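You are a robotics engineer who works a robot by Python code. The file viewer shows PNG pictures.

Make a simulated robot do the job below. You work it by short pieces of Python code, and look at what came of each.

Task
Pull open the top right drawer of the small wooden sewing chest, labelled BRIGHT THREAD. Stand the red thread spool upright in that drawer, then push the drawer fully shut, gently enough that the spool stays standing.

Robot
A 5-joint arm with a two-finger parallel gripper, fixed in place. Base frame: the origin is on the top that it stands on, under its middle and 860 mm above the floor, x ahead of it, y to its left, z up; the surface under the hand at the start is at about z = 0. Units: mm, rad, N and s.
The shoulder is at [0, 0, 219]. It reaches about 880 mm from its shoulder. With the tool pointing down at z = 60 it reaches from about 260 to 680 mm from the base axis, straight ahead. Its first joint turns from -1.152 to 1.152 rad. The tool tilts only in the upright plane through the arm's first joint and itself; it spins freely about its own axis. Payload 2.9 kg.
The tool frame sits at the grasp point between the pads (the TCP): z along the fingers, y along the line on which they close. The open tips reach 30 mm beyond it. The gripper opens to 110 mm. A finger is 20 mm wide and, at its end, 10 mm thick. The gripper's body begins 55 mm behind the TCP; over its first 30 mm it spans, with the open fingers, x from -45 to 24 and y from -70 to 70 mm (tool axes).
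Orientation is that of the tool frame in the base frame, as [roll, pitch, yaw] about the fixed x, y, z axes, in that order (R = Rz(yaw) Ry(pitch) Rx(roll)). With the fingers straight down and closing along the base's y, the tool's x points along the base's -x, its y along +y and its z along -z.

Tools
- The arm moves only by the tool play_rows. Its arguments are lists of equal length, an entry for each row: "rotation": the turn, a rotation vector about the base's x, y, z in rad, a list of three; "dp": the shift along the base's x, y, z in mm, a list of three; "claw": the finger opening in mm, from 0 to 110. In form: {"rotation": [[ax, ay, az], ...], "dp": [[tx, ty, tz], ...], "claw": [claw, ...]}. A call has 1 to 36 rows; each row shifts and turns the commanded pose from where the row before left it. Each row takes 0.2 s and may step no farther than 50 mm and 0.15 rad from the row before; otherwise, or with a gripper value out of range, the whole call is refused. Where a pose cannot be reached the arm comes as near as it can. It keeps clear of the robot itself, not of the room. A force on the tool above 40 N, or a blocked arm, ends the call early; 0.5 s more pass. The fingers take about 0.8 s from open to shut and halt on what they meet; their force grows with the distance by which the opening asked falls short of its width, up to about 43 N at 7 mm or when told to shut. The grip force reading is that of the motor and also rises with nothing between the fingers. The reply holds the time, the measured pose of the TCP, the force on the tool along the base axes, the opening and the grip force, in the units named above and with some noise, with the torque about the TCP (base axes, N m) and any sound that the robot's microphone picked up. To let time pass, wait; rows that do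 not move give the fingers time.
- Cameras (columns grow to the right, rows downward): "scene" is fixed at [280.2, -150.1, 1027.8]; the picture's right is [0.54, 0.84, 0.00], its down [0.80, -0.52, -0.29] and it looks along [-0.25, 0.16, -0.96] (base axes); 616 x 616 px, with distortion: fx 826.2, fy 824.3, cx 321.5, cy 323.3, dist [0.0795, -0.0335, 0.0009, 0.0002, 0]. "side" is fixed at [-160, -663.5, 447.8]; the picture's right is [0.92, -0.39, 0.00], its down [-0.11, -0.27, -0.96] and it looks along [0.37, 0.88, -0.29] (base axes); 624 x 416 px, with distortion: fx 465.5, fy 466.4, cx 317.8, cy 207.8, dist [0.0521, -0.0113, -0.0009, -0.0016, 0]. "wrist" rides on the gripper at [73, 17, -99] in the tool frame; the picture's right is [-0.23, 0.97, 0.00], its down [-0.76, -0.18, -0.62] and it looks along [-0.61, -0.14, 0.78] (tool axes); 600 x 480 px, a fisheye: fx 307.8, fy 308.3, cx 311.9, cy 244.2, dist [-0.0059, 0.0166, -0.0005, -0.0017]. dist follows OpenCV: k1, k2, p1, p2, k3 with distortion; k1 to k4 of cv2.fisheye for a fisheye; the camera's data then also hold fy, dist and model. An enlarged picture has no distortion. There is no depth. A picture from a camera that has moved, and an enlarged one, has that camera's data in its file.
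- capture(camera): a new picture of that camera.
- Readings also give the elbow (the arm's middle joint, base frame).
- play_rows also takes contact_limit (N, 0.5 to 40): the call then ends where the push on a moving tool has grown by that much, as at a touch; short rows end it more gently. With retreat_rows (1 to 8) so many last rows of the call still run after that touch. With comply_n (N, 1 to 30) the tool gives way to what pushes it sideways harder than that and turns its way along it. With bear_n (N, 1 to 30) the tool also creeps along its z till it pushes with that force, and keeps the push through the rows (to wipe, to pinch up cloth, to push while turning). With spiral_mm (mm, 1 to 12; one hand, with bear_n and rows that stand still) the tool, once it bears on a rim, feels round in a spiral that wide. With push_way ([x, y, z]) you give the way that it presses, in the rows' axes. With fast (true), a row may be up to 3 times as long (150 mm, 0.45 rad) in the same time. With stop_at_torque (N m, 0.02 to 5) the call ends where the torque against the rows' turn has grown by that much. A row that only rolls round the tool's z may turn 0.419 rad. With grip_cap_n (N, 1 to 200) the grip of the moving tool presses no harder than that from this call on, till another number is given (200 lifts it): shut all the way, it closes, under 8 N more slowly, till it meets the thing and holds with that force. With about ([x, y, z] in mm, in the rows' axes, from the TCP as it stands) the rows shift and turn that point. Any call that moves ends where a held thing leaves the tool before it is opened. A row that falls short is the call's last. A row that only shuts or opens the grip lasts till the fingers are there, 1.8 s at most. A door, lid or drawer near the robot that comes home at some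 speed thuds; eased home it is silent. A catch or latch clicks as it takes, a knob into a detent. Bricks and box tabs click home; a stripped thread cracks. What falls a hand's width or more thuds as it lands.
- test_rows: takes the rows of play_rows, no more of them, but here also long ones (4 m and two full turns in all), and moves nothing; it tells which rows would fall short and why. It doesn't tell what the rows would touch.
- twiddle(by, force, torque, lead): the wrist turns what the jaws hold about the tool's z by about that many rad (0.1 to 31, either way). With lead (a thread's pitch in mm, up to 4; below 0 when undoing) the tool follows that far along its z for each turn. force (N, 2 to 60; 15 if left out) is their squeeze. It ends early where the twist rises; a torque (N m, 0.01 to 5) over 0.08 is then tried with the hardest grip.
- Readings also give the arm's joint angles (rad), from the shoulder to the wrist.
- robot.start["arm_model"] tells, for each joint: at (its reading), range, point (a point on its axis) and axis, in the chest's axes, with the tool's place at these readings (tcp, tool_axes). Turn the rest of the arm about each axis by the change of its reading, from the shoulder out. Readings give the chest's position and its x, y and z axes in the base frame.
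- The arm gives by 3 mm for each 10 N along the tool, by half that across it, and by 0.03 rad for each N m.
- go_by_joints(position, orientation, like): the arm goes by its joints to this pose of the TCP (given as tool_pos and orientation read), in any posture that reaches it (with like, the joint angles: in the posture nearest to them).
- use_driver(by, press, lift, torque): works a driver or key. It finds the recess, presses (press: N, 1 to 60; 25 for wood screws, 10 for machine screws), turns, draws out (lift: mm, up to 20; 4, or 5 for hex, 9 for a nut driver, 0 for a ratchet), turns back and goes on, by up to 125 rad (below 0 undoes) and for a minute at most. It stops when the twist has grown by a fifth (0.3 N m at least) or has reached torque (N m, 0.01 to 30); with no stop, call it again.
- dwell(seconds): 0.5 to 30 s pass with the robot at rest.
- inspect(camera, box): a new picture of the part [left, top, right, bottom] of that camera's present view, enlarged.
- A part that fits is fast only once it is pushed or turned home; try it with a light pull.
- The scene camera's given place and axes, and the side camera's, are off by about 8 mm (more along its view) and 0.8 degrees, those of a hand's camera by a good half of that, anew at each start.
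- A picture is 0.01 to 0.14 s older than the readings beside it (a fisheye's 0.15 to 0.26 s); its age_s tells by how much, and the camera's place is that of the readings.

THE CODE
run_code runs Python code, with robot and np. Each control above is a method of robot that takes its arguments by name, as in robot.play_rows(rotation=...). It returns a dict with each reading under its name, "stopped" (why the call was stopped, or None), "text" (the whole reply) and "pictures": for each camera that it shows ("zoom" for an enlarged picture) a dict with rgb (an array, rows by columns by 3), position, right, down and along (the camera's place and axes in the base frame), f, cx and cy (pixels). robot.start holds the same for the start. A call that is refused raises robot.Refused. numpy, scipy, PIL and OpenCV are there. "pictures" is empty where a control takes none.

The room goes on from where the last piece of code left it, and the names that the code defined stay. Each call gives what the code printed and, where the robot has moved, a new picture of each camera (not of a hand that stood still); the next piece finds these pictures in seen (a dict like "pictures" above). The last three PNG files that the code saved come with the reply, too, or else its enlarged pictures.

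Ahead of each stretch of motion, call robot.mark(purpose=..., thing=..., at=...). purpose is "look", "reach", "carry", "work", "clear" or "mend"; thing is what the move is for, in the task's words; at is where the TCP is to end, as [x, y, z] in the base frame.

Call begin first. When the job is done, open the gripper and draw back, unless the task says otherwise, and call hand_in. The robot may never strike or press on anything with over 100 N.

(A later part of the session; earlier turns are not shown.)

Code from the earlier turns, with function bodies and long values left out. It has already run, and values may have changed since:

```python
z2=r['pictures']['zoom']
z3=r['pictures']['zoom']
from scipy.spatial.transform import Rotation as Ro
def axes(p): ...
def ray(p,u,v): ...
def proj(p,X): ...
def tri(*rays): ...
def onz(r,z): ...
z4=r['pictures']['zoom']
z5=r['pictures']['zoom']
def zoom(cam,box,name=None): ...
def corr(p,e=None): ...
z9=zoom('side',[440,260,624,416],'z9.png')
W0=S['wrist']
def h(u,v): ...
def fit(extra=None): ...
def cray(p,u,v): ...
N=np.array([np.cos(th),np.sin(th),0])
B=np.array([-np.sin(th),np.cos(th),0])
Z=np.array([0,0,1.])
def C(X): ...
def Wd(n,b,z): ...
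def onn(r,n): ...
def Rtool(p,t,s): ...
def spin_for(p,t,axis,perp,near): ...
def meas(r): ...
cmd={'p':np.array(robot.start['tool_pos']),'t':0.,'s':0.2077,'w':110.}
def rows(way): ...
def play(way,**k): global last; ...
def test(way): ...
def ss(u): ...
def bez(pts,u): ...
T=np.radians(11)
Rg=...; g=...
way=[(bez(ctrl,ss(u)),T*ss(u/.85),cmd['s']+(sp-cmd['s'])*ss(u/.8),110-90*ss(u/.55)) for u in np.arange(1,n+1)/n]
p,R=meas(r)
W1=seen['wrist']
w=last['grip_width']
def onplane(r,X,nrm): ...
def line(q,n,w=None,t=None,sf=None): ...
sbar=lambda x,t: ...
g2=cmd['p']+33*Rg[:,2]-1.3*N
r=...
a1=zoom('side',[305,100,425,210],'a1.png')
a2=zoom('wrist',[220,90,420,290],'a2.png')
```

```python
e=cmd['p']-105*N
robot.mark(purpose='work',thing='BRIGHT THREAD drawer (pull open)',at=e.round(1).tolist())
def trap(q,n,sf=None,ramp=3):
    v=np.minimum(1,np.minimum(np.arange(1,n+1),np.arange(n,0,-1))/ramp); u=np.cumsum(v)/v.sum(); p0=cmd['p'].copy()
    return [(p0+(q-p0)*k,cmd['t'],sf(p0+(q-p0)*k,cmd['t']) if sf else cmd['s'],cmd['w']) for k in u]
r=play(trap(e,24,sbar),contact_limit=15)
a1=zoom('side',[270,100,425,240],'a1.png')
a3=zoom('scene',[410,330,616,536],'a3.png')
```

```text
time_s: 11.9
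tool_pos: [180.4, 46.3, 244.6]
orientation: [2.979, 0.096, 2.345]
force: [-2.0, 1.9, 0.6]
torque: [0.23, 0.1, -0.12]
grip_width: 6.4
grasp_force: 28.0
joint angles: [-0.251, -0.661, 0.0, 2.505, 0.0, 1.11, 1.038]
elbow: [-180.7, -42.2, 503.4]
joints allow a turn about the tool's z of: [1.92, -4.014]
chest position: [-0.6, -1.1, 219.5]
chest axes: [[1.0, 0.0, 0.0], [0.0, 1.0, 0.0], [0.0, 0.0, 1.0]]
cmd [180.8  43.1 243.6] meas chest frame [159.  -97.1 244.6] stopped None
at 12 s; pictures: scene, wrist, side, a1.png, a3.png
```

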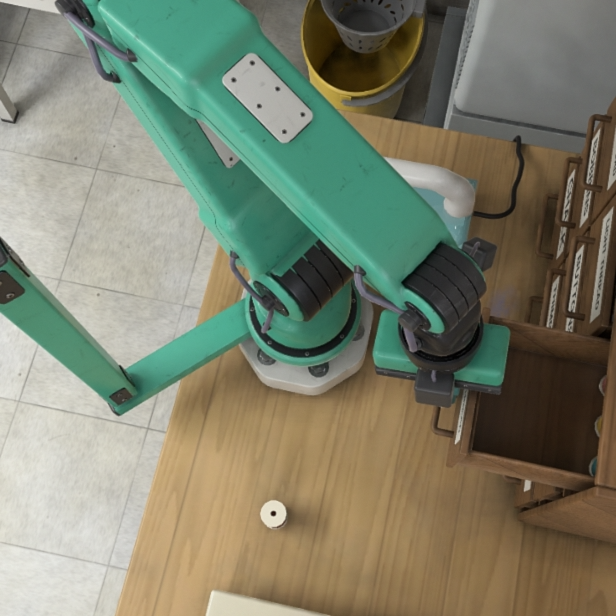

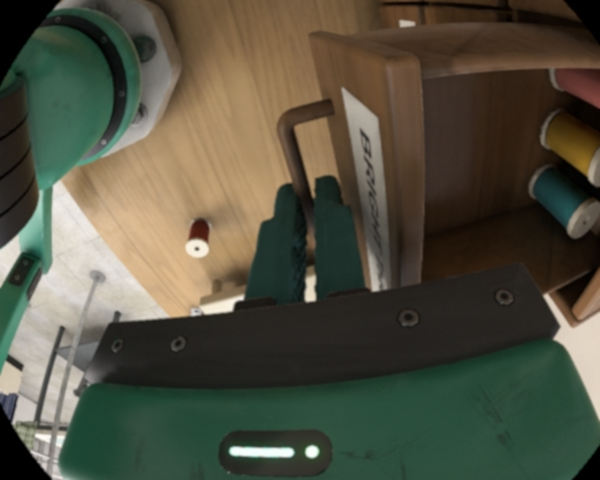

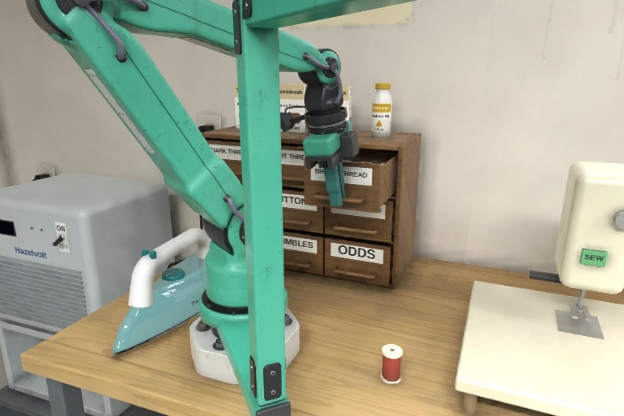

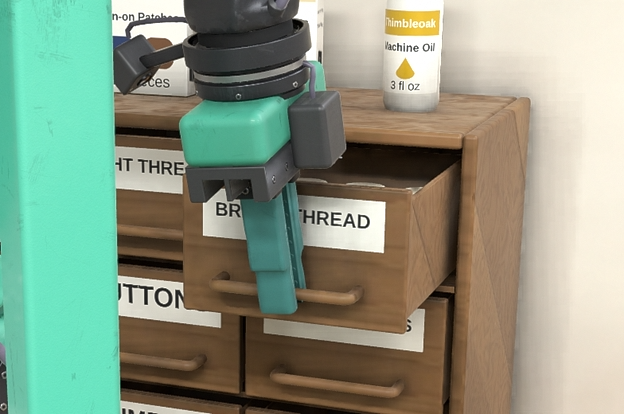

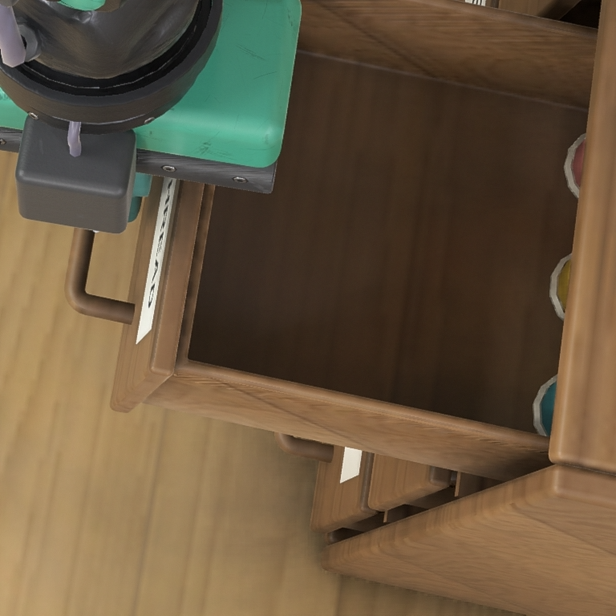

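```python
W2=seen['wrist']; W2['cam']='wrist'; a3b=a3; a1b=a1
b1=zoom('wrist',[400,30,600,260],'b1.png')
b2=zoom('wrist',[165,205,235,270],'b2.png')
print('front inner top corner',C(onz(cray(a3,188,359),280)),'label',C(onz(cray(a3,137,344),247)))
for uv in [(550,290),(533,410),(565,168)]:
    print([C(onz(cray(a3,*uv),z)) for z in (200,210)])
for uv in [(541,135),(529,187),(549,78)]:
    print([C(onz(cray(W2,*uv),z)) for z in (200,210)])
print('floor line scene',[[C(onz(cray(a3,*uv),z)) for z in (200,210)] for uv in [(305,53),(580,107)]])
print('spool dia',np.linalg.norm(onz(cray(z4,179,298),46.5)-onz(cray(z4,409,294),46.5)))
print('spool bottom', onz(cray(z3,260,288),0),onz(cray(z3,372,296),0),onz(cray(z3,316,328),0))
```

```text
front inner top corner [ 193.9 -162.7  280. ] label [ 182.3 -155.1  247. ]
[array([ 320.8, -100.7,  200. ]), array([ 317.9, -103. ,  210. ])]
[array([ 319.4, -141.7,  200. ]), array([ 316.6, -143.6,  210. ])]
[array([321.4, -57.8, 200. ]), array([318.6, -60.8, 210. ])]
[array([ 324.1, -109.4,  200. ]), array([ 312.3, -102.7,  210. ])]
[array([ 322.1, -152.4,  200. ]), array([ 310.4, -142.4,  210. ])]
[array([325. , -69.1, 200. ]), array([313. , -65.3, 210. ])]
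floor line scene [[array([229.4, -35.1, 200. ]), array([227.7, -38.3, 210. ])], [array([324.2, -35.4, 200. ]), array([321.4, -38.6, 210. ])]]
spool dia 30.083217912982633
spool bottom [ 166.9 -148.4    0. ] [ 192.8 -162.9    0. ] [ 172.1 -168.4    0. ]
at 12 s; pictures: b1.png, b2.png
```

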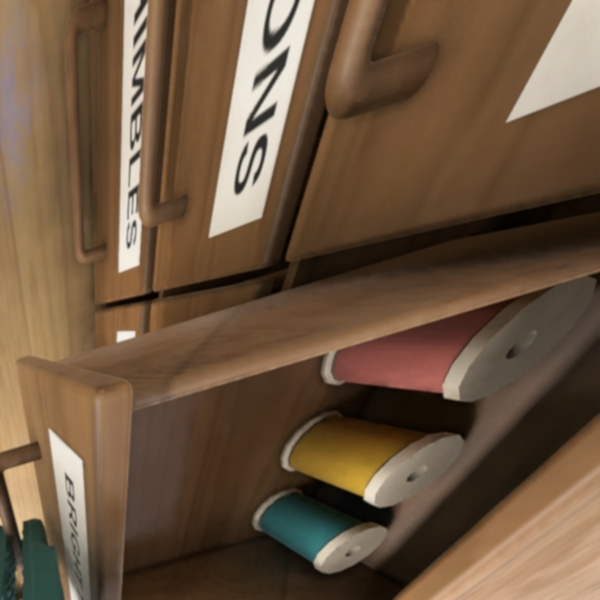

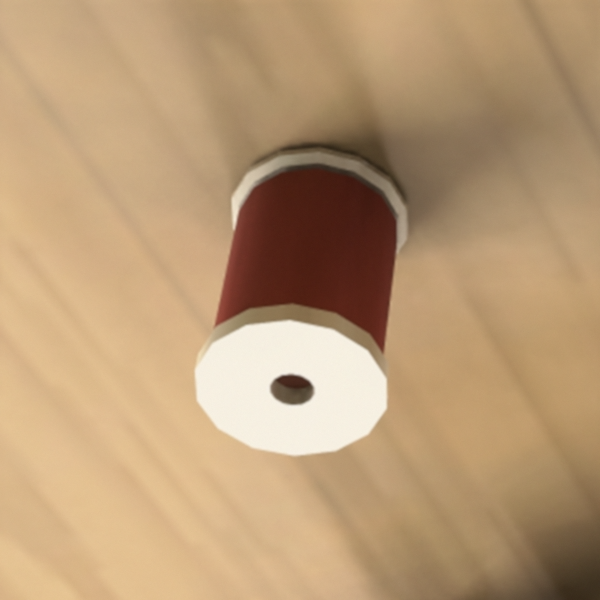

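```python
print('spool',tri(cray(b2,292,389),cray(W1,140,257),cray(z3,323.5,138.5),cray(z4,293.5,296)))
print('needle',C(onz(cray(z9,478,165),55)),'head corner',C(tri(cray(z9,440,68),cray(W0,*h(282,337)))[0]),tri(cray(z9,440,68),cray(W0,*h(282,337)))[1])
def cyl(p): return np.array([np.hypot(p[0],p[1]),np.arctan2(p[1],p[0]),p[2]])
def car(c): return np.array([c[0]*np.cos(c[1]),c[0]*np.sin(c[1]),c[2]])
gs=np.array([180.,-155.,44.]); TS=np.radians(-5)
up=cmd['p']-28*cmd['R'][:,2]
wayA=[(cmd['p'].copy(),T,cmd['s'],16)]+[(cmd['p']+(up-cmd['p'])*k,T,cmd['s'],16) for k in (.2,.6,1)]
c0=cyl(up); c1=cyl(gs)
ctrl=[c0,c0+[-3,-.3,18],np.array([215,c1[1]+.05,300]),c1+[4,0,170],c1+[3,0,90],c1]
n=20; s0=cmd['s']
wayB=[(car(bez(ctrl,ss(u))),T+(TS-T)*ss((u-.05)/.55),s0*(1-ss((u-.05)/.65)),16+40*ss((u-.25)/.35)) for u in np.arange(1,n+1)/n]
for q,t,s,w in wayA+wayB:
    R=Rtool(q,t,s); hs=[C(q+R@[x,y,-55]) for x in(-22,22) for y in (-70,70)]
    print(C(q),round(w),'tip',C(q+R@[0,w/2+10,30]),'housing',max(hs,key=lambda c:c[0]),'cam r',cyl(q+R@[73,17,-99]).round(0))
test(wayA+wayB)
```

```text
spool (array([ 178.9, -155.7,   46.8]), [3.1, 2.1, 0.8, 1.4])
needle [ 186.9 -497.3   55. ] head corner [ 131.8 -460.2  137.3] [0.0, 0.0]
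[156.9 -99.6 243.6] 16 tip [ 179.5 -102.7  217.1] housing [217.5 -72.1 306.7] cam r [160.   1. 336.]
[156.  -99.  249.1] 16 tip [ 178.6 -102.1  222.6] housing [216.6 -71.5 312.2] cam r [159.   1. 342.]
[154.2 -97.9 260.1] 16 tip [ 176.8 -101.   233.6] housing [214.8 -70.4 323.2] cam r [157.   1. 353.]
[152.4 -96.7 271.1] 16 tip [175.  -99.8 244.6] housing [213.  -69.2 334.2] cam r [155.   1. 364.]
[151.3 -98.4 271.7] 16 tip [ 173.8 -101.7  245.2] housing [212.2 -71.5 334.9] cam r [155.   1. 364.]
[ 147.9 -103.3  273.5] 16 tip [ 170.2 -107.   246.8] housing [209.7 -77.5 336.2] cam r [154.   1. 366.]
[ 142.4 -111.8  276.1] 16 tip [ 164.1 -115.5  249. ] housing [205.6 -86.8 337.7] cam r [153.   1. 369.]
[ 134.4 -123.9  278.8] 16 tip [ 155.4 -127.6  251. ] housing [199.5 -99.9 338.8] cam r [151.   1. 372.]
[ 123.8 -139.1  280.5] 16 tip [ 143.9 -142.5  252.1] housing [ 190.9 -116.6  338.9] cam r [150.   0. 375.]
[ 110.4 -156.3  280.1] 18 tip [ 130.7 -159.3  251.1] housing [ 179.3 -135.6  336.9] cam r [150.   0. 376.]
[  94.5 -174.   276.3] 24 tip [ 116.9 -176.4  246.7] housing [ 165.  -155.2  331.9] cam r [152.   0. 373.]
[  77.3 -190.6  267.9] 32 tip [ 103.1 -192.1  237.9] housing [ 148.6 -173.2  322.9] cam r [155.  -0. 367.]
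[  60.4 -204.9  254.7] 40 tip [  90.2 -205.3  224.3] housing [ 131.9 -188.2  309.5] cam r [159.  -0. 356.]
[  45.3 -216.4  236.6] 48 tip [  78.9 -215.3  206.2] housing [ 116.5 -199.3  291.8] cam r [164.  -0. 340.]
[  33.3 -225.   214.5] 54 tip [  69.8 -222.2  184.2] housing [ 104.2 -250.6  266.8] cam r [168.  -0. 319.]
[  24.8 -231.1  189.5] 56 tip [  62.5 -226.9  159.4] housing [  96.2 -254.8  242. ] cam r [171.  -1. 294.]
[  19.4 -235.   163.2] 56 tip [  57.1 -229.9  133.3] housing [  91.1 -257.   216. ] cam r [173.  -1. 268.]
[  16.5 -237.2  137. ] 56 tip [  54.3 -231.9  107.1] housing [  88.2 -258.9  189.9] cam r [174.  -1. 242.]
[  15.2 -238.1  112.2] 56 tip [  52.9 -233.    82.3] housing [  86.7 -260.3  165. ] cam r [175.  -1. 217.]
[  14.6 -238.2   89.8] 56 tip [  52.4 -233.2   59.9] housing [  86.1 -260.5  142.7] cam r [175.  -1. 195.]
[  14.4 -237.9   71. ] 56 tip [  52.2 -233.    41.1] housing [  85.9 -260.3  123.9] cam r [175.  -1. 176.]
[  14.4 -237.5   56.5] 56 tip [  52.2 -232.6   26.6] housing [  85.9 -259.9  109.4] cam r [175.  -1. 162.]
[  14.4 -237.2   47.3] 56 tip [  52.1 -232.3   17.4] housing [  85.9 -259.6  100.1] cam r [174.  -1. 152.]
[  14.4 -237.1   44. ] 56 tip [  52.1 -232.2   14.1] housing [  85.9 -259.5   96.9] cam r [174.  -1. 149.]
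max step 27.1 0.039
every row is in reach
at 12 s; pictures: scene, wrist, side
```

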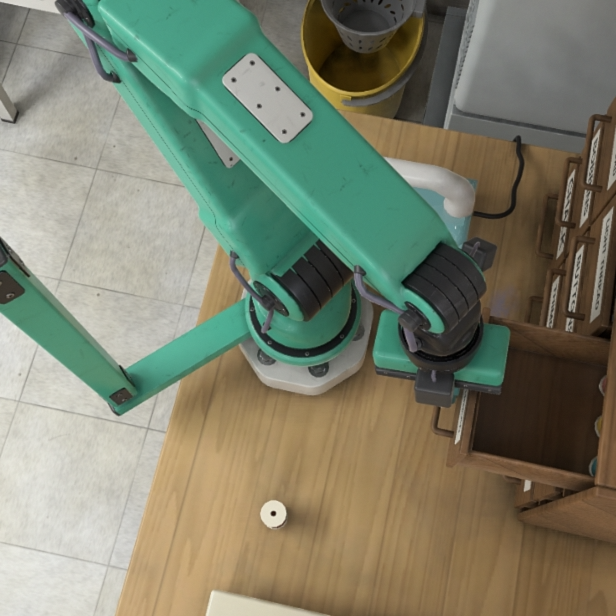

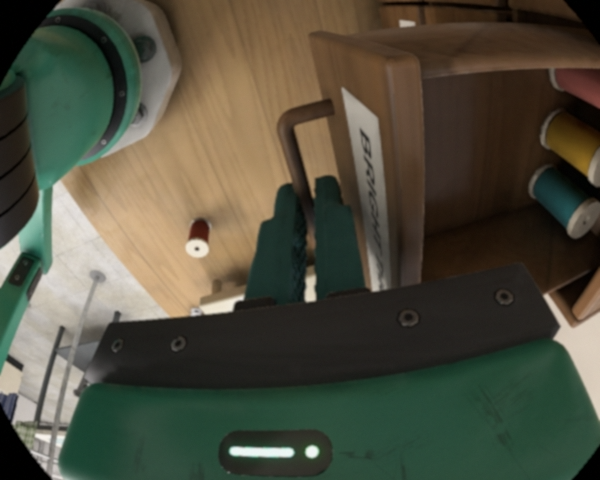

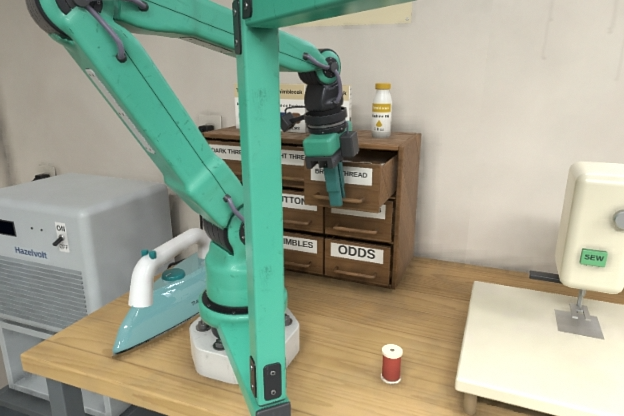

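```python
robot.mark(purpose='clear',thing='handle of the BRIGHT THREAD drawer',at=up.round(1).tolist())
r=play(wayA)
if not r['stopped'] and np.linalg.norm(r['force'])<4 and np.linalg.norm(np.array(r['tool_pos'])-up)<5:
    robot.mark(purpose='reach',thing='red thread spool',at=gs.tolist())
    r=play(wayB)
c1_=zoom('side',[335,270,455,400],'c1.png')
c2_=zoom('wrist',[210,130,410,310],'c2.png')
```

```text
time_s: 13.5
tool_pos: [175.9, 42.0, 271.3]
orientation: [2.977, 0.101, 2.354]
force: [-0.4, 0.6, -0.4]
torque: [-0.02, -0.01, 0.04]
grip_width: 15.6
grasp_force: 0.0
joint angles: [-0.232, -0.703, 0.0, 2.443, 0.0, 1.208, 1.012]
elbow: [-190.9, -46.6, 499.8]
joints allow a turn about the tool's z of: [1.92, -4.014]
chest position: [-0.6, -1.1, 219.5]
chest axes: [[1.0, 0.0, 0.0], [0.0, 1.0, 0.0], [0.0, 0.0, 1.0]]
cmd [175.6  41.8 271.1] meas chest frame [152.7 -96.8 271.3] stopped None
time_s: 17.9
tool_pos: [181.9, -152.8, 44.1]
orientation: [-3.141, -0.091, 2.428]
force: [1.2, -0.1, 0.2]
torque: [0.04, 0.01, 0.02]
grip_width: 56.7
grasp_force: 0.1
joint angles: [0.705, 0.202, 0.0, 2.538, 0.0, 0.49, 0.007]
elbow: [73.5, -65.7, 547.0]
joints allow a turn about the tool's z of: [2.967, -2.967]
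chest position: [-0.6, -1.1, 219.5]
chest axes: [[1.0, 0.0, 0.0], [0.0, 1.0, 0.0], [0.0, 0.0, 1.0]]
cmd [ 180. -155.   44.] meas chest frame [  17.3 -236.9   44.1] stopped None
at 18 s; pictures: scene, wrist, side, c1.png, c2.png
```

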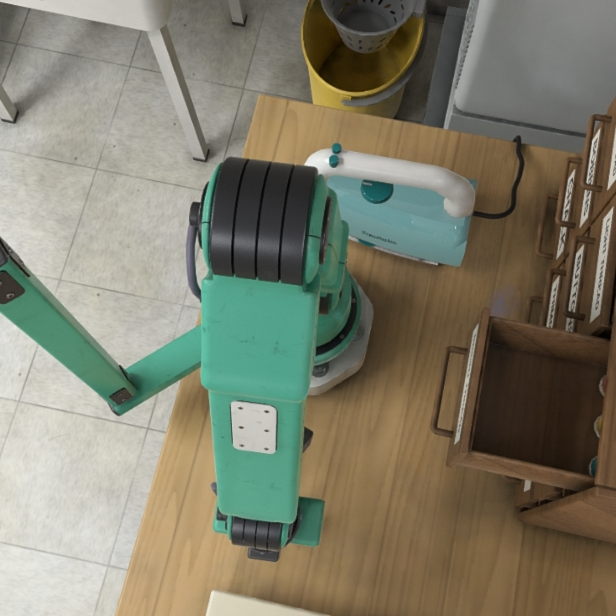

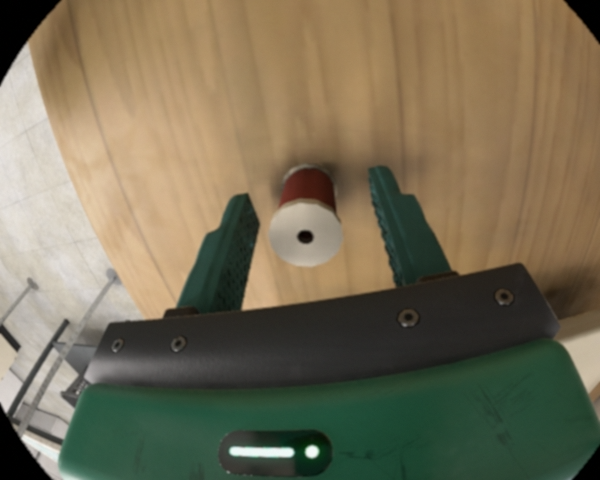

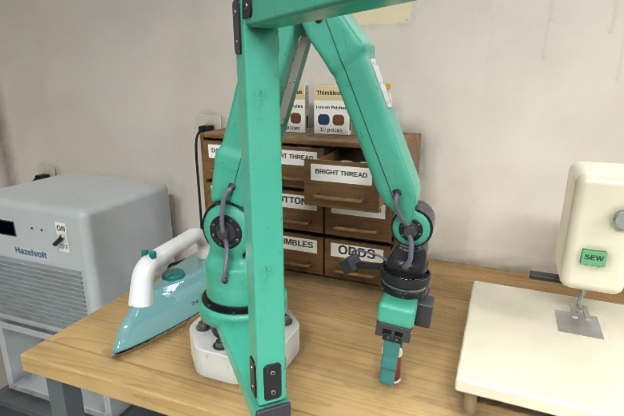

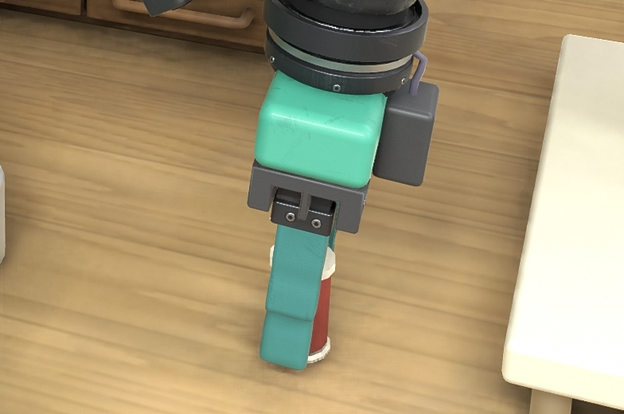

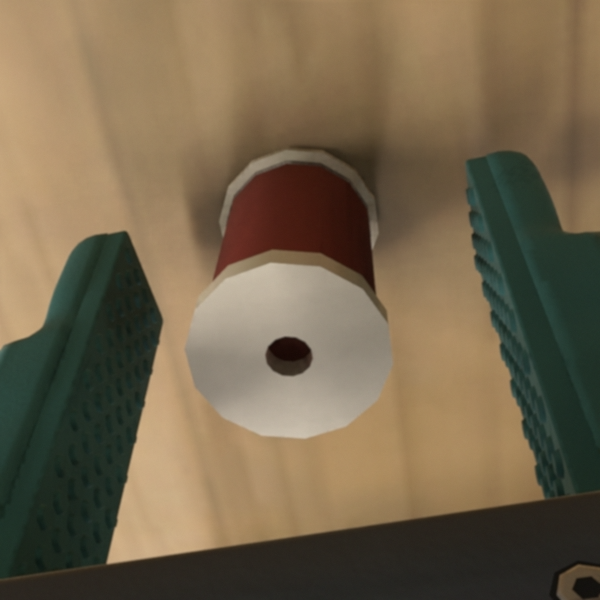

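```python
p,R=meas(last)
X=onz(cray(c2_,289,356),46.5); print(X,((X-p)@R).round(1))
d0=zoom('scene',[420,300,616,496],'d0.png')
```

```text
[ 179.6 -155.    46.5] [ 0.5 -3.2 -2.4]
at 18 s; pictures: d0.png
```

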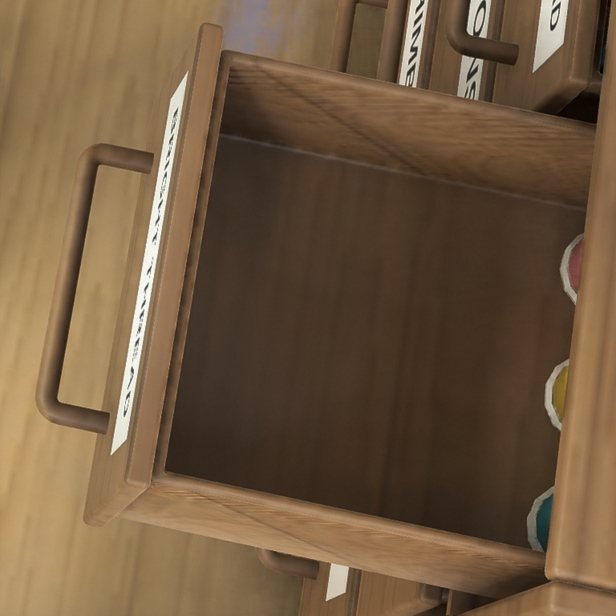

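```python
print('label',C(onz(cray(d0,111,455),247)),'inner corners',C(onz(cray(d0,165,471),280)),C(onz(cray(d0,231,65),280)),'floor',C(onz(cray(d0,222,135),204)))
q=cmd['p']-3*cmd['R'][:,1]
robot.mark(purpose='reach',thing='red thread spool',at=gs.tolist())
r=play([(q,TS,0,46),(q,TS,0,0)],grip_cap_n=15)
p,R=meas(last)
c1_=zoom('side',[335,270,455,400],'c1.png')
c2_=zoom('wrist',[210,130,410,310],'c2.png')
```

```text
label [ 181.8 -155.1  247. ] inner corners [ 193.6 -162.8  280. ] [195.1 -38.2 280. ] floor [206.6 -35.8 204. ]
time_s: 20.4
tool_pos: [179.4, -155.9, 43.9]
orientation: [3.141, -0.092, 2.419]
force: [-0.3, -1.2, 0.2]
torque: [0.02, -0.02, -0.01]
grip_width: 28.1
grasp_force: 12.0
joint angles: [0.714, 0.202, 0.0, 2.538, 0.0, 0.49, 0.009]
elbow: [72.8, -64.0, 547.2]
joints allow a turn about the tool's z of: [2.967, -2.967]
chest position: [-0.6, -1.1, 219.5]
chest axes: [[1.0, 0.0, 0.0], [0.0, 1.0, 0.0], [0.0, 0.0, 1.0]]
cmd [ 178.  -157.3   44. ] meas chest frame [  13.3 -237.3   43.9] stopped None
at 20 s; pictures: scene, wrist, side, c1.png, c2.png
```

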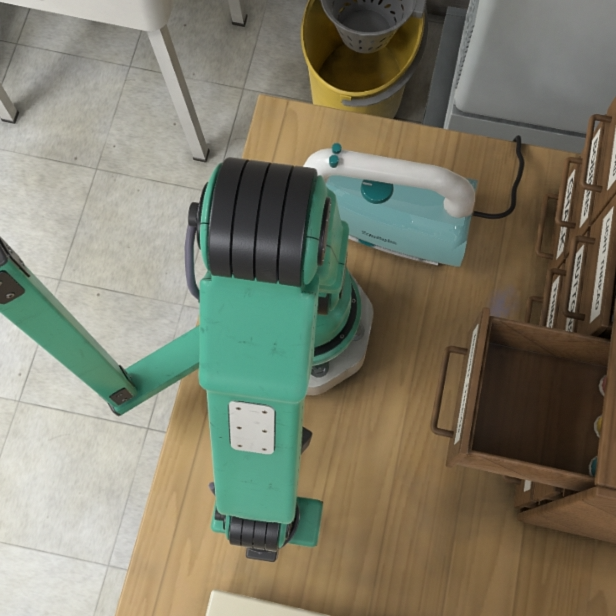

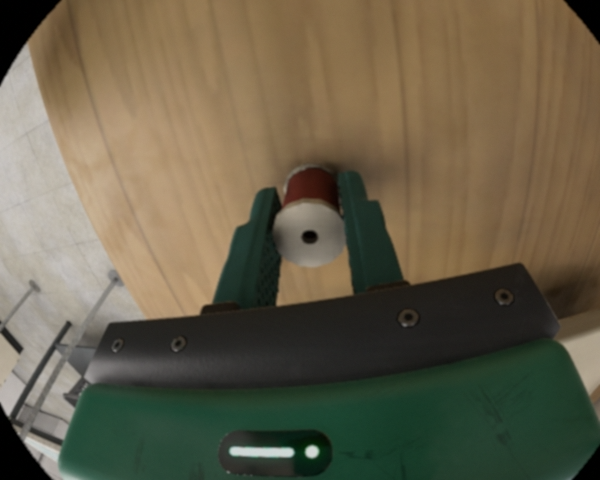

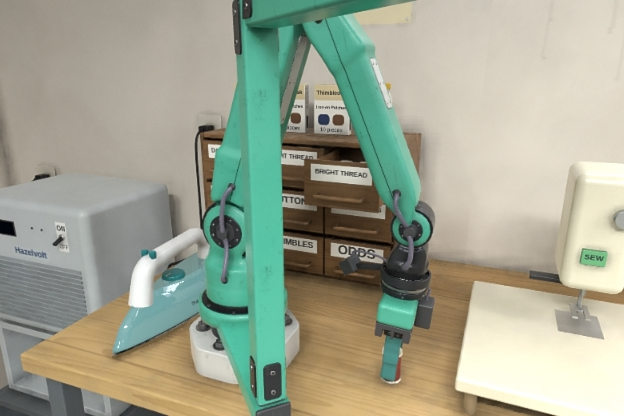

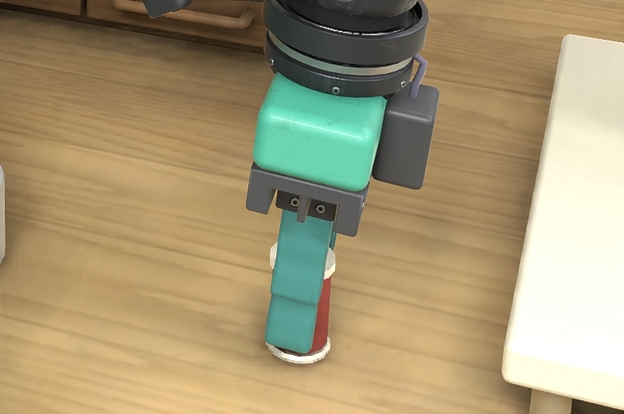

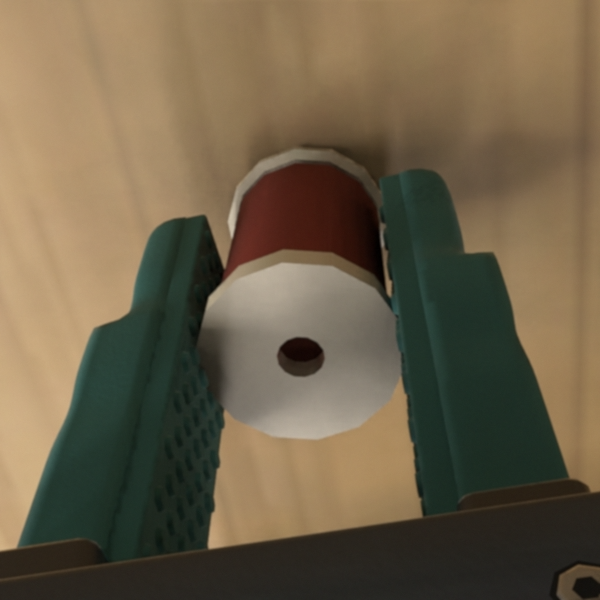

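```python
def boxpts(lo,hi,k=5):
    return np.array(np.meshgrid(*[np.linspace(a,b,k) for a,b in zip(lo,hi)])).reshape(3,-1).T
def handpts(w,spool):
    L=[boxpts([-22,-70,-95],[24,70,-55],9),boxpts([-45,-20,-100],[-20,20,-62]),boxpts([55,-3,-120],[95,37,-80]),boxpts([-35,-35,-230],[35,35,-95])]
    for sg_ in (1,-1): L+=[boxpts([-10,sg_*w/2,0],[10,sg_*(w/2+10),30]),boxpts([-10,sg_*w/2,-55],[10,sg_*(w/2+14),0])]
    if spool: L.append(boxpts([-19,-15,0],[15,15,45]))
    return np.vstack(L)
def obstacles(o):
    f=290.3-o
    return {'chest':([298.5,-184,0],[490,280,300]),'front':([f,-172,199],[f+14,-29,285]),'wallR':([f,-170,199],[299,-162,283]),'wallL':([f,-39,199],[299,-31,283]),'handle':([f-24,-147,219],[f,-55,227]),'top things':([375,-140,300],[490,280,410])}
Mc=np.array([N,B,Z])
def clear(way,spool,o=108.5):
    for q,t,s,w in way:
        X=(q+handpts(w,spool)@Rtool(q,t,s).T)@Mc.T
        d={k:np.linalg.norm(np.maximum(0,np.maximum(np.array(lo)-X,X-np.array(hi))),axis=1).min() for k,(lo,hi) in obstacles(o).items()}
        k=min(d,key=d.get); yield C(q),k,round(d[k],1)
place=Wd(233,-101,248); above=place+16*Z
from scipy.interpolate import CubicSpline
c0=cyl(cmd['p']); c1=cyl(above)
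ctrl=[c0,c0+[0,0,200],c0+[0,0,350],np.array([240,-.1,420]),np.array([245,c1[1],390]),c1+[-2,0,100],c1]
def even(f,n,ease=lambda u:ss(u)):
    U=np.linspace(0,1,400); X=np.array([f(u) for u in U]); s=np.r_[0,np.cumsum(np.linalg.norm(np.diff(X,axis=0),axis=1))]
    return [f(np.interp(ease(k/n)*s[-1],s,U)) for k in range(1,n+1)]
wayC=[(x,TS,0,0) for x in even(lambda u:car(bez(ctrl,u)),25)]
cl=list(clear(wayC+[(place,TS,0,46)],True))
for c in cl: print(c)
test(wayC+[(place,TS,0,0)])
```

```text
(array([  11.4, -237.3,   46.8]), 'handle', np.float64(121.9))
(array([  11.4, -237.3,   55. ]), 'handle', np.float64(119.2))
(array([  11.4, -237.3,   68.1]), 'handle', np.float64(115.9))
(array([  11.5, -237.3,   85.6]), 'handle', np.float64(111.3))
(array([  11.8, -237.3,  107. ]), 'handle', np.float64(105.9))
(array([  12.6, -237.2,  132. ]), 'handle', np.float64(103.4))
(array([  14.2, -237.2,  159.9]), 'handle', np.float64(100.4))
(array([  17.3, -237. ,  190.3]), 'handle', np.float64(99.7))
(array([  22.5, -236.7,  222.4]), 'front', np.float64(99.4))
(array([  31. , -235.9,  255.6]), 'front', np.float64(95.2))
(array([  44. , -234.2,  288.5]), 'front', np.float64(99.1))
(array([  62.5, -230.4,  319.2]), 'front', np.float64(109.5))
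(array([  86.4, -223.3,  345.5]), 'front', np.float64(93.9))
(array([ 114.2, -211.6,  365.2]), 'front', np.float64(72.4))
(array([ 142.9, -195. ,  377.2]), 'front', np.float64(55.3))
(array([ 169.8, -174.3,  381.6]), 'front', np.float64(50.2))
(array([ 192.8, -151.5,  378.6]), 'front', np.float64(47.1))
(array([ 210.7, -129.4,  367.8]), 'front', np.float64(38.2))
(array([ 222.6, -112.7,  349.2]), 'front', np.float64(20.9))
(array([ 228.7, -104.2,  326.6]), 'front', np.float64(9.6))
(array([ 231.3, -101.5,  305.5]), 'front', np.float64(12.2))
(array([ 232.3, -100.9,  288.1]), 'front', np.float64(13.2))
(array([ 232.8, -100.9,  275. ]), 'front', np.float64(13.7))
(array([ 232.9, -101. ,  266.8]), 'front', np.float64(13.9))
(array([ 233., -101.,  264.]), 'front', np.float64(13.9))
(array([ 233., -101.,  248.]), 'front', np.float64(12.5))
max step 36.3 0.14
every row is in reach
at 20 s; pictures: scene, wrist, side
```

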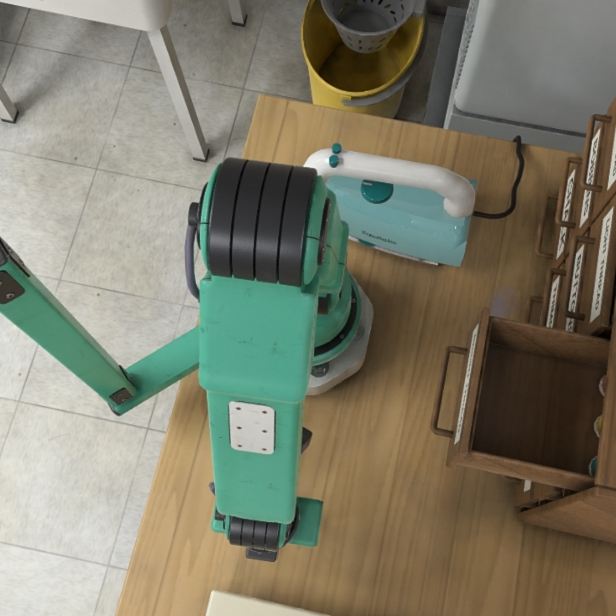

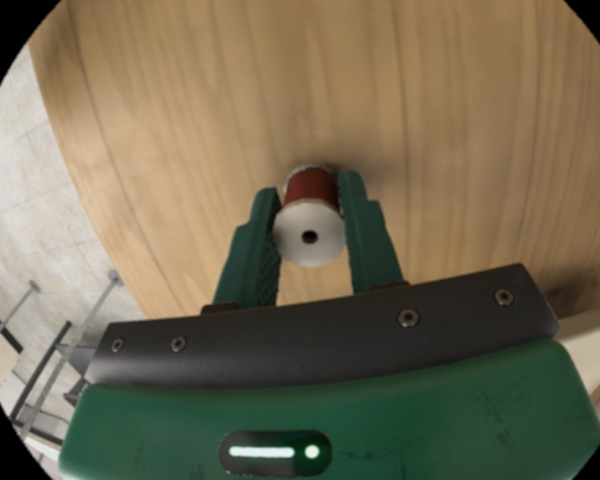

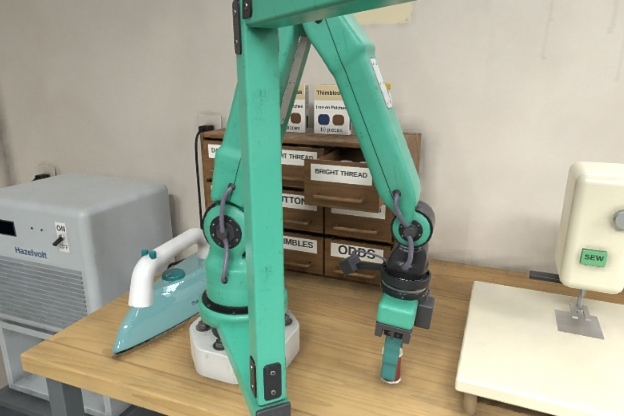

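```python
place=Wd(237,-101,248); above=place+16*Z
c0=cyl(cmd['p']); c1=cyl(above)
ctrl=[c0,c0+[0,0,190],c0+[0,0.05,340],np.array([242,-.05,410]),np.array([255,c1[1],385]),c1+[0,0,95],c1]
wayC=[(x,TS,0,0) for x in even(lambda u:car(bez(ctrl,u)),25)]
cl=list(clear(wayC+[(place,TS,0,46)],True)); print(cl[-10:])
assert min(c[2] for c in cl[:-1])>10
robot.mark(purpose='carry',thing='red thread spool',at=place.round(1).tolist())
r=play(wayC)
p,R=meas(last)
e1=zoom('side',[285,90,425,220],'e1.png')
e2=zoom('wrist',[210,130,410,310],'e2.png')
```

```text
[(array([ 197.7, -153.3,  372.8]), 'front', np.float64(41.6)), (array([ 215.9, -131.5,  363.9]), 'front', np.float64(34.8)), (array([ 228.2, -114.2,  347. ]), 'front', np.float64(20.5)), (array([ 234.1, -105.1,  325.3]), 'front', np.float64(15.0)), (array([ 236.2, -101.9,  304.7]), 'front', np.float64(17.2)), (array([ 236.8, -101.1,  287.6]), 'front', np.float64(17.8)), (array([ 237. , -101. ,  274.8]), 'front', np.float64(17.9)), (array([ 237. , -101. ,  266.8]), 'front', np.float64(18.0)), (array([ 237., -101.,  264.]), 'front', np.float64(18.0)), (array([ 237., -101.,  248.]), 'chest', np.float64(9.5))]
time_s: 25.8
tool_pos: [238.7, 100.4, 264.9]
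orientation: [-3.142, -0.09, -2.749]
force: [1.2, -0.4, -0.5]
torque: [-0.01, 0.02, -0.01]
grip_width: 28.1
grasp_force: 12.3
joint angles: [-0.394, -0.237, 0.0, 2.164, 0.0, 1.304, 0.003]
elbow: [-50.0, -20.1, 558.6]
joints allow a turn about the tool's z of: [2.967, -2.967]
chest position: [-0.6, -1.1, 219.5]
chest axes: [[1.0, 0.0, 0.0], [0.0, 1.0, 0.0], [0.0, 0.0, 1.0]]
cmd [237.6  99.5 264. ] meas chest frame [ 238.4 -101.1  264.9] stopped None
at 26 s; pictures: scene, wrist, side, e1.png, e2.png
```

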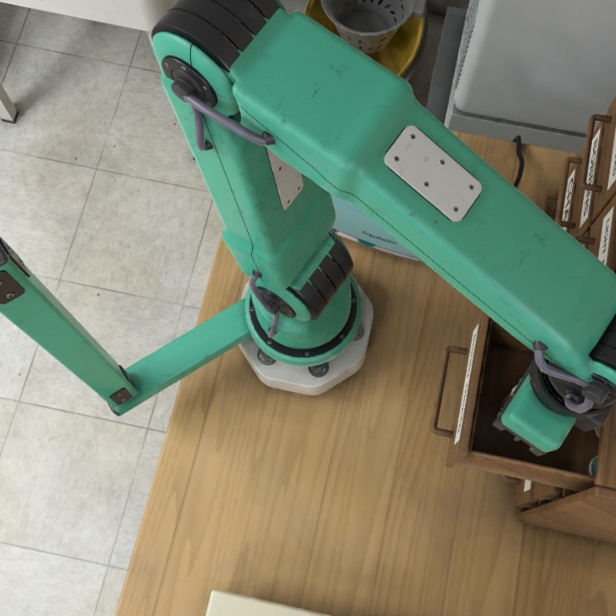

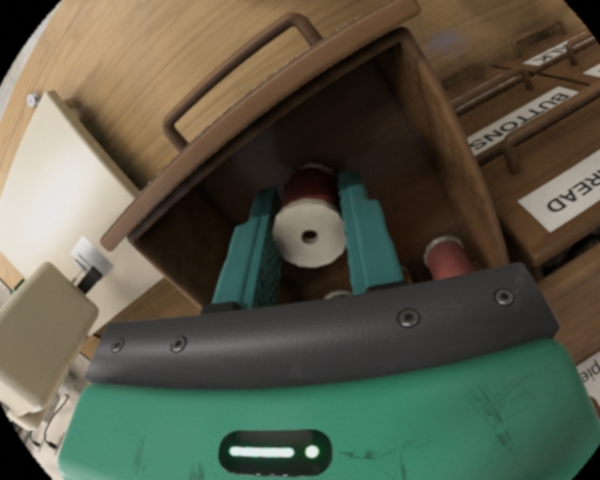

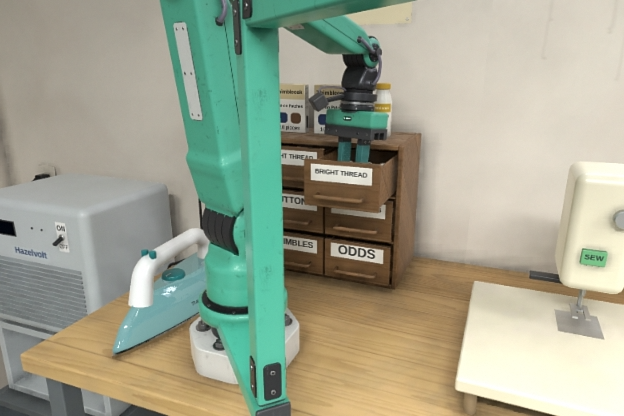

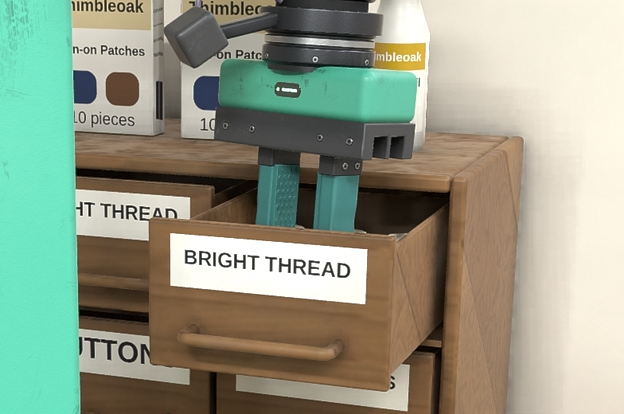

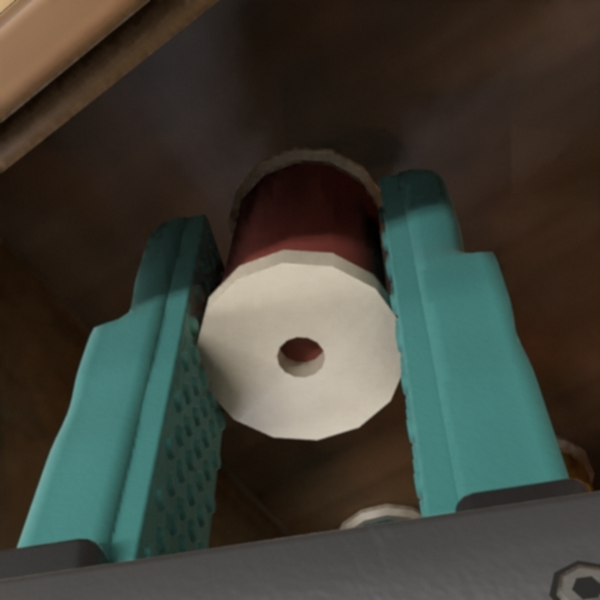

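```python
robot.mark(purpose='carry',thing='red thread spool',at=place.round(1).tolist())
p0=cmd['p'].copy()
dz=np.cumsum([3,3,3,2]+[1.3]*9)
r=play([(p0-d*Z,TS,0,0) for d in dz],contact_limit=2.5)
e1=zoom('side',[285,90,425,220],'e1.png')
e2=zoom('wrist',[210,130,410,310],'e2.png')
```

```text
time_s: 28.0
tool_pos: [239.4, 100.1, 249.9]
orientation: [-3.141, -0.089, -2.749]
force: [-0.1, 0.0, 1.0]
torque: [0.05, -0.04, -0.01]
grip_width: 28.1
grasp_force: 11.6
joint angles: [-0.394, -0.223, 0.0, 2.196, 0.0, 1.258, 0.002]
elbow: [-43.0, -18.6, 558.0]
joints allow a turn about the tool's z of: [2.967, -2.967]
chest position: [-0.6, -1.1, 219.5]
chest axes: [[1.0, 0.0, 0.0], [0.0, 1.0, 0.0], [0.0, 0.0, 1.0]]
stopped in row 8: the force on the tool changed by as much as was asked; the commanded pose now lies on the row's line, as far along as the tool got
cmd [237.6  99.5 241.3] meas chest frame [ 238.7 -101.8  249.9] stopped stopped in row 8: the force on the tool changed by as much as was asked; the commanded pose now lies on the row's line, as far along as the tool got
at 28 s; pictures: scene, wrist, side, e1.png, e2.png
```

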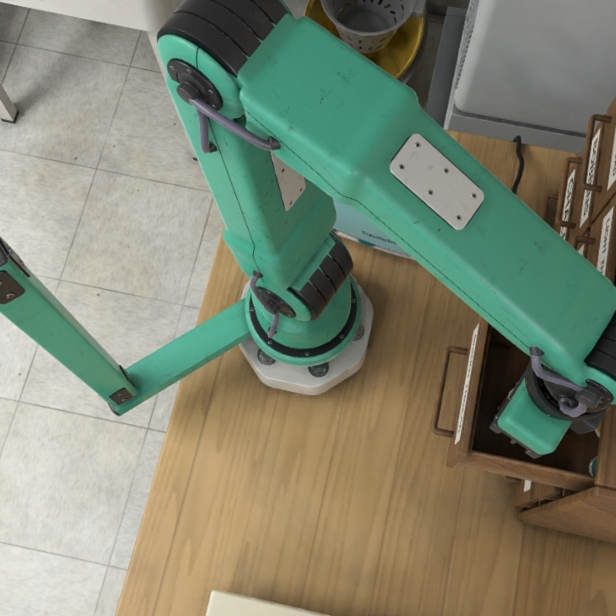

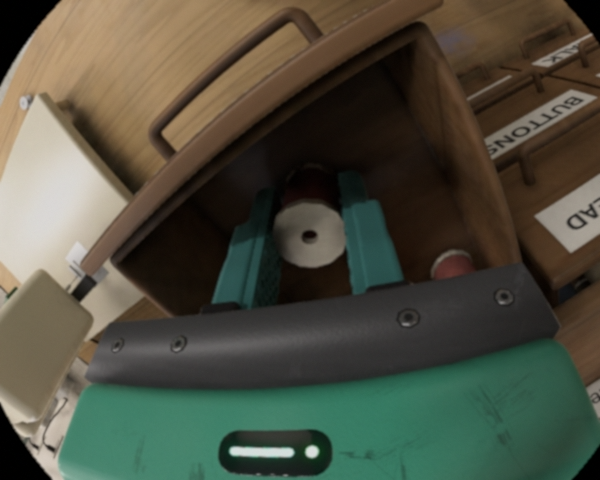

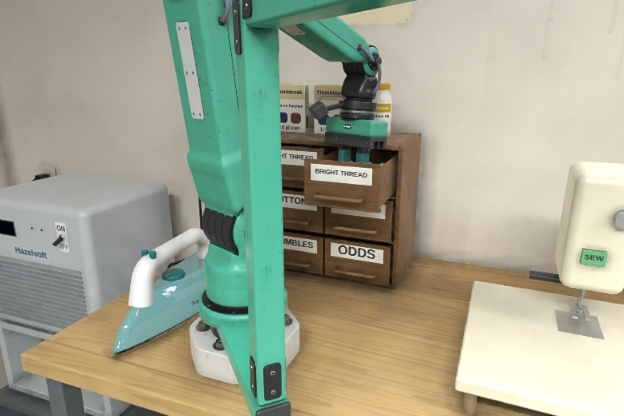

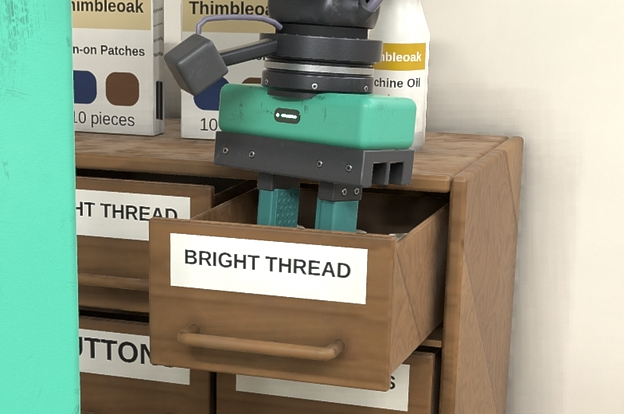

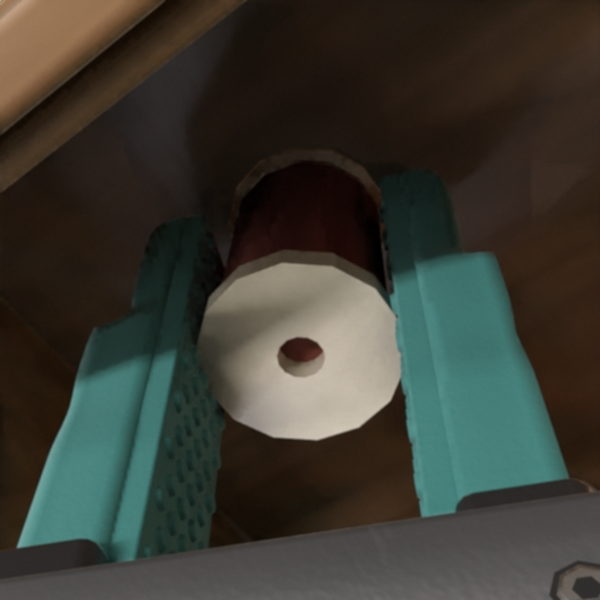

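```python
cmd['p']=np.array([cmd['p'][0],cmd['p'][1],249.6])
robot.mark(purpose='clear',thing='red thread spool',at=(cmd['p']+75*Z).round(1).tolist())
r=play([(cmd['p'].copy(),TS,0,46)])
e2=zoom('wrist',[210,130,410,310],'e2.png')
TP=np.radians(5); spush=lambda x,t: spin_for(x,t,0,B,-.45)
pp=Wd(158,-101,283); s1=spush(pp,TP); p0=cmd['p'].copy()
ctrl=[p0,p0+70*Z,p0+125*Z,pp+85*Z-14*N,pp+40*Z-8*N,pp]
n=15; pts=even(lambda u:bez(ctrl,u),n)
wayD=[(x,TS+(TP-TS)*ss((u-.33)/.5),s1*ss((u-.3)/.6),46-24*ss((u-.4)/.3)) for x,u in zip(pts,np.arange(1,n+1)/n)]
for c,w in zip(clear(wayD,False),wayD): print(c,np.round(w[1:],2))
pe=Wd(280,-101,283)
test(wayD+[(pe,TP,spush(pe,TP),22)])
print(np.linalg.norm(rows(wayD)['rotation'],axis=1).max())
```

```text
time_s: 28.5
tool_pos: [239.3, 100.0, 249.9]
orientation: [-3.141, -0.089, -2.749]
force: [-0.2, -0.5, -0.5]
mean force: [-0.07, -0.04, 0.63]
torque: [0.03, 0.03, 0.0]
grip_width: 46.2
grasp_force: 0.1
joint angles: [-0.394, -0.223, 0.0, 2.197, 0.0, 1.258, 0.002]
elbow: [-46.2, -18.1, 555.7]
joints allow a turn about the tool's z of: [2.967, -2.967]
chest position: [-0.6, -1.1, 219.5]
chest axes: [[1.0, 0.0, 0.0], [0.0, 1.0, 0.0], [0.0, 0.0, 1.0]]
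cmd [237.6  99.5 249.6] meas chest frame [ 238.5 -101.8  249.9] stopped None
(array([ 237. , -101. ,  252.3]), 'chest', np.float64(10.8)) [-0.09 -0.   46.  ]
(array([ 237. , -101. ,  259.7]), 'chest', np.float64(15.8)) [-0.09 -0.   46.  ]
(array([ 236.8, -101. ,  271.3]), 'front', np.float64(16.5)) [-0.09 -0.   46.  ]
(array([ 235.9, -101. ,  286.1]), 'front', np.float64(15.6)) [-0.09 -0.   46.  ]
(array([ 233.4, -101. ,  303.4]), 'front', np.float64(13.1)) [-9.0e-02 -1.0e-02  4.6e+01]
(array([ 227.5, -101. ,  321.8]), 'front', np.float64(11.1)) [-8.0e-02 -4.0e-02  4.6e+01]
(array([ 215.8, -101. ,  338.4]), 'front', np.float64(23.8)) [-0.06 -0.11 42.97]
(array([ 197.8, -101. ,  348.3]), 'front', np.float64(33.0)) [-2.000e-02 -1.900e-01  3.599e+01]
(array([ 177.7, -101. ,  346.9]), 'front', np.float64(31.9)) [ 1.000e-02 -2.800e-01  2.822e+01]
(array([ 162.6, -101. ,  335.3]), 'front', np.float64(20.8)) [ 0.04 -0.38 22.82]
(array([ 155.9, -101. ,  319.3]), 'front', np.float64(12.6)) [ 0.07 -0.46 22.  ]
(array([ 155. , -101. ,  304.4]), 'front', np.float64(13.6)) [ 0.09 -0.53 22.  ]
(array([ 156.2, -101. ,  293. ]), 'front', np.float64(13.2)) [ 0.09 -0.56 22.  ]
(array([ 157.5, -101. ,  285.6]), 'front', np.float64(12.0)) [ 0.09 -0.57 22.  ]
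(array([ 158., -101.,  283.]), 'front', np.float64(11.6)) [ 0.09 -0.57 22.  ]
max step 122.0 0.07
every row is in reach
0.0699450406487617
at 29 s; pictures: scene, wrist, side, e2.png
```

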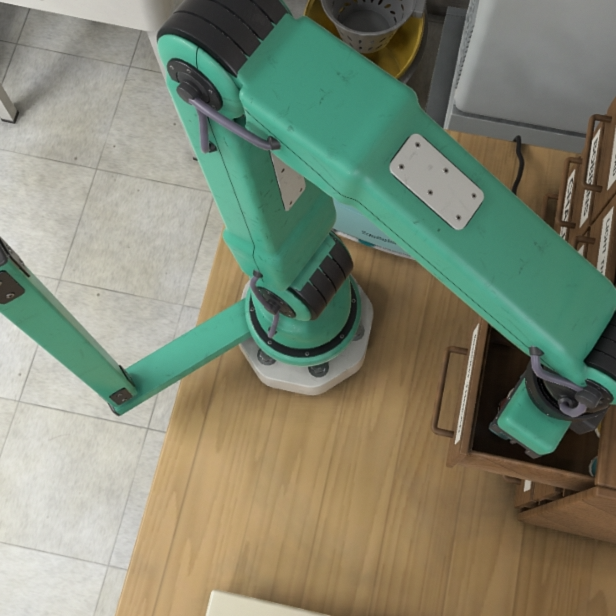

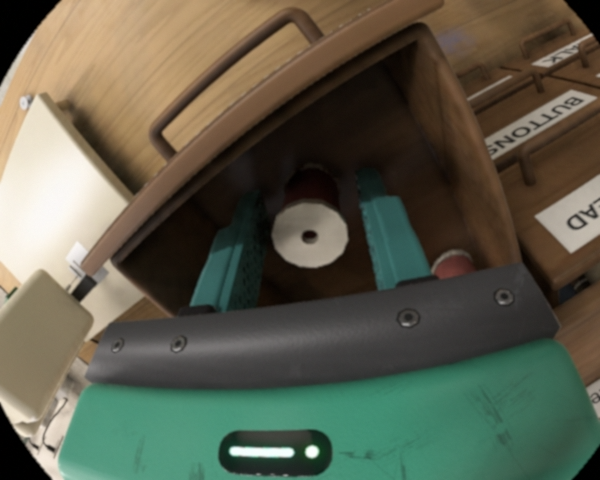

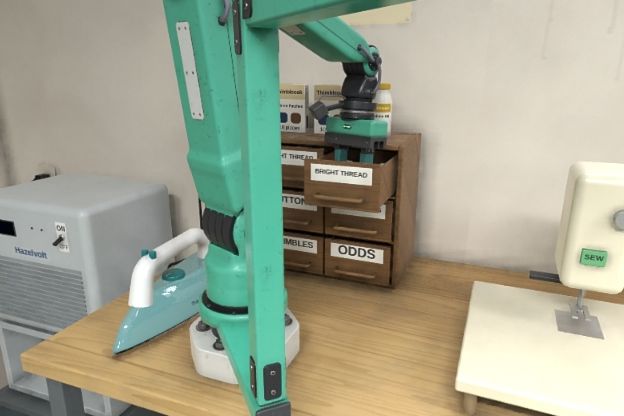

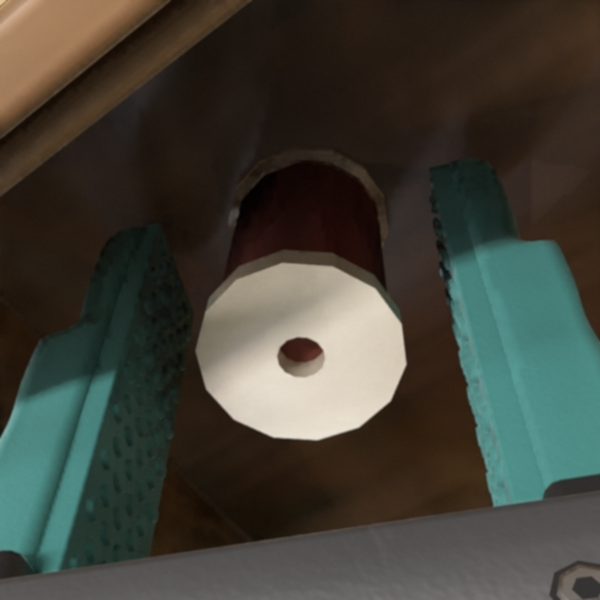

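```python
robot.mark(purpose='reach',thing='front of the BRIGHT THREAD drawer',at=pp.round(1).tolist())
r=play(wayD)
f1=zoom('side',[285,90,425,220],'f1.png')
f2=zoom('scene',[420,300,616,496],'f2.png')
```

```text
time_s: 31.9
tool_pos: [184.1, 43.4, 286.3]
orientation: [-3.095, 0.072, -2.346]
force: [0.8, 0.5, -0.7]
torque: [0.02, 0.0, 0.01]
grip_width: 22.2
grasp_force: 0.0
joint angles: [-0.23, -0.6, 0.0, 2.344, 0.0, 1.311, -0.565]
elbow: [-164.6, -39.6, 514.7]
joints allow a turn about the tool's z of: [3.491, -2.443]
chest position: [-0.6, -1.1, 219.5]
chest axes: [[1.0, 0.0, 0.0], [0.0, 1.0, 0.0], [0.0, 0.0, 1.0]]
cmd [182.6  42.9 283. ] meas chest frame [ 159.5 -101.7  286.3] stopped None
at 32 s; pictures: scene, wrist, side, f1.png, f2.png
```

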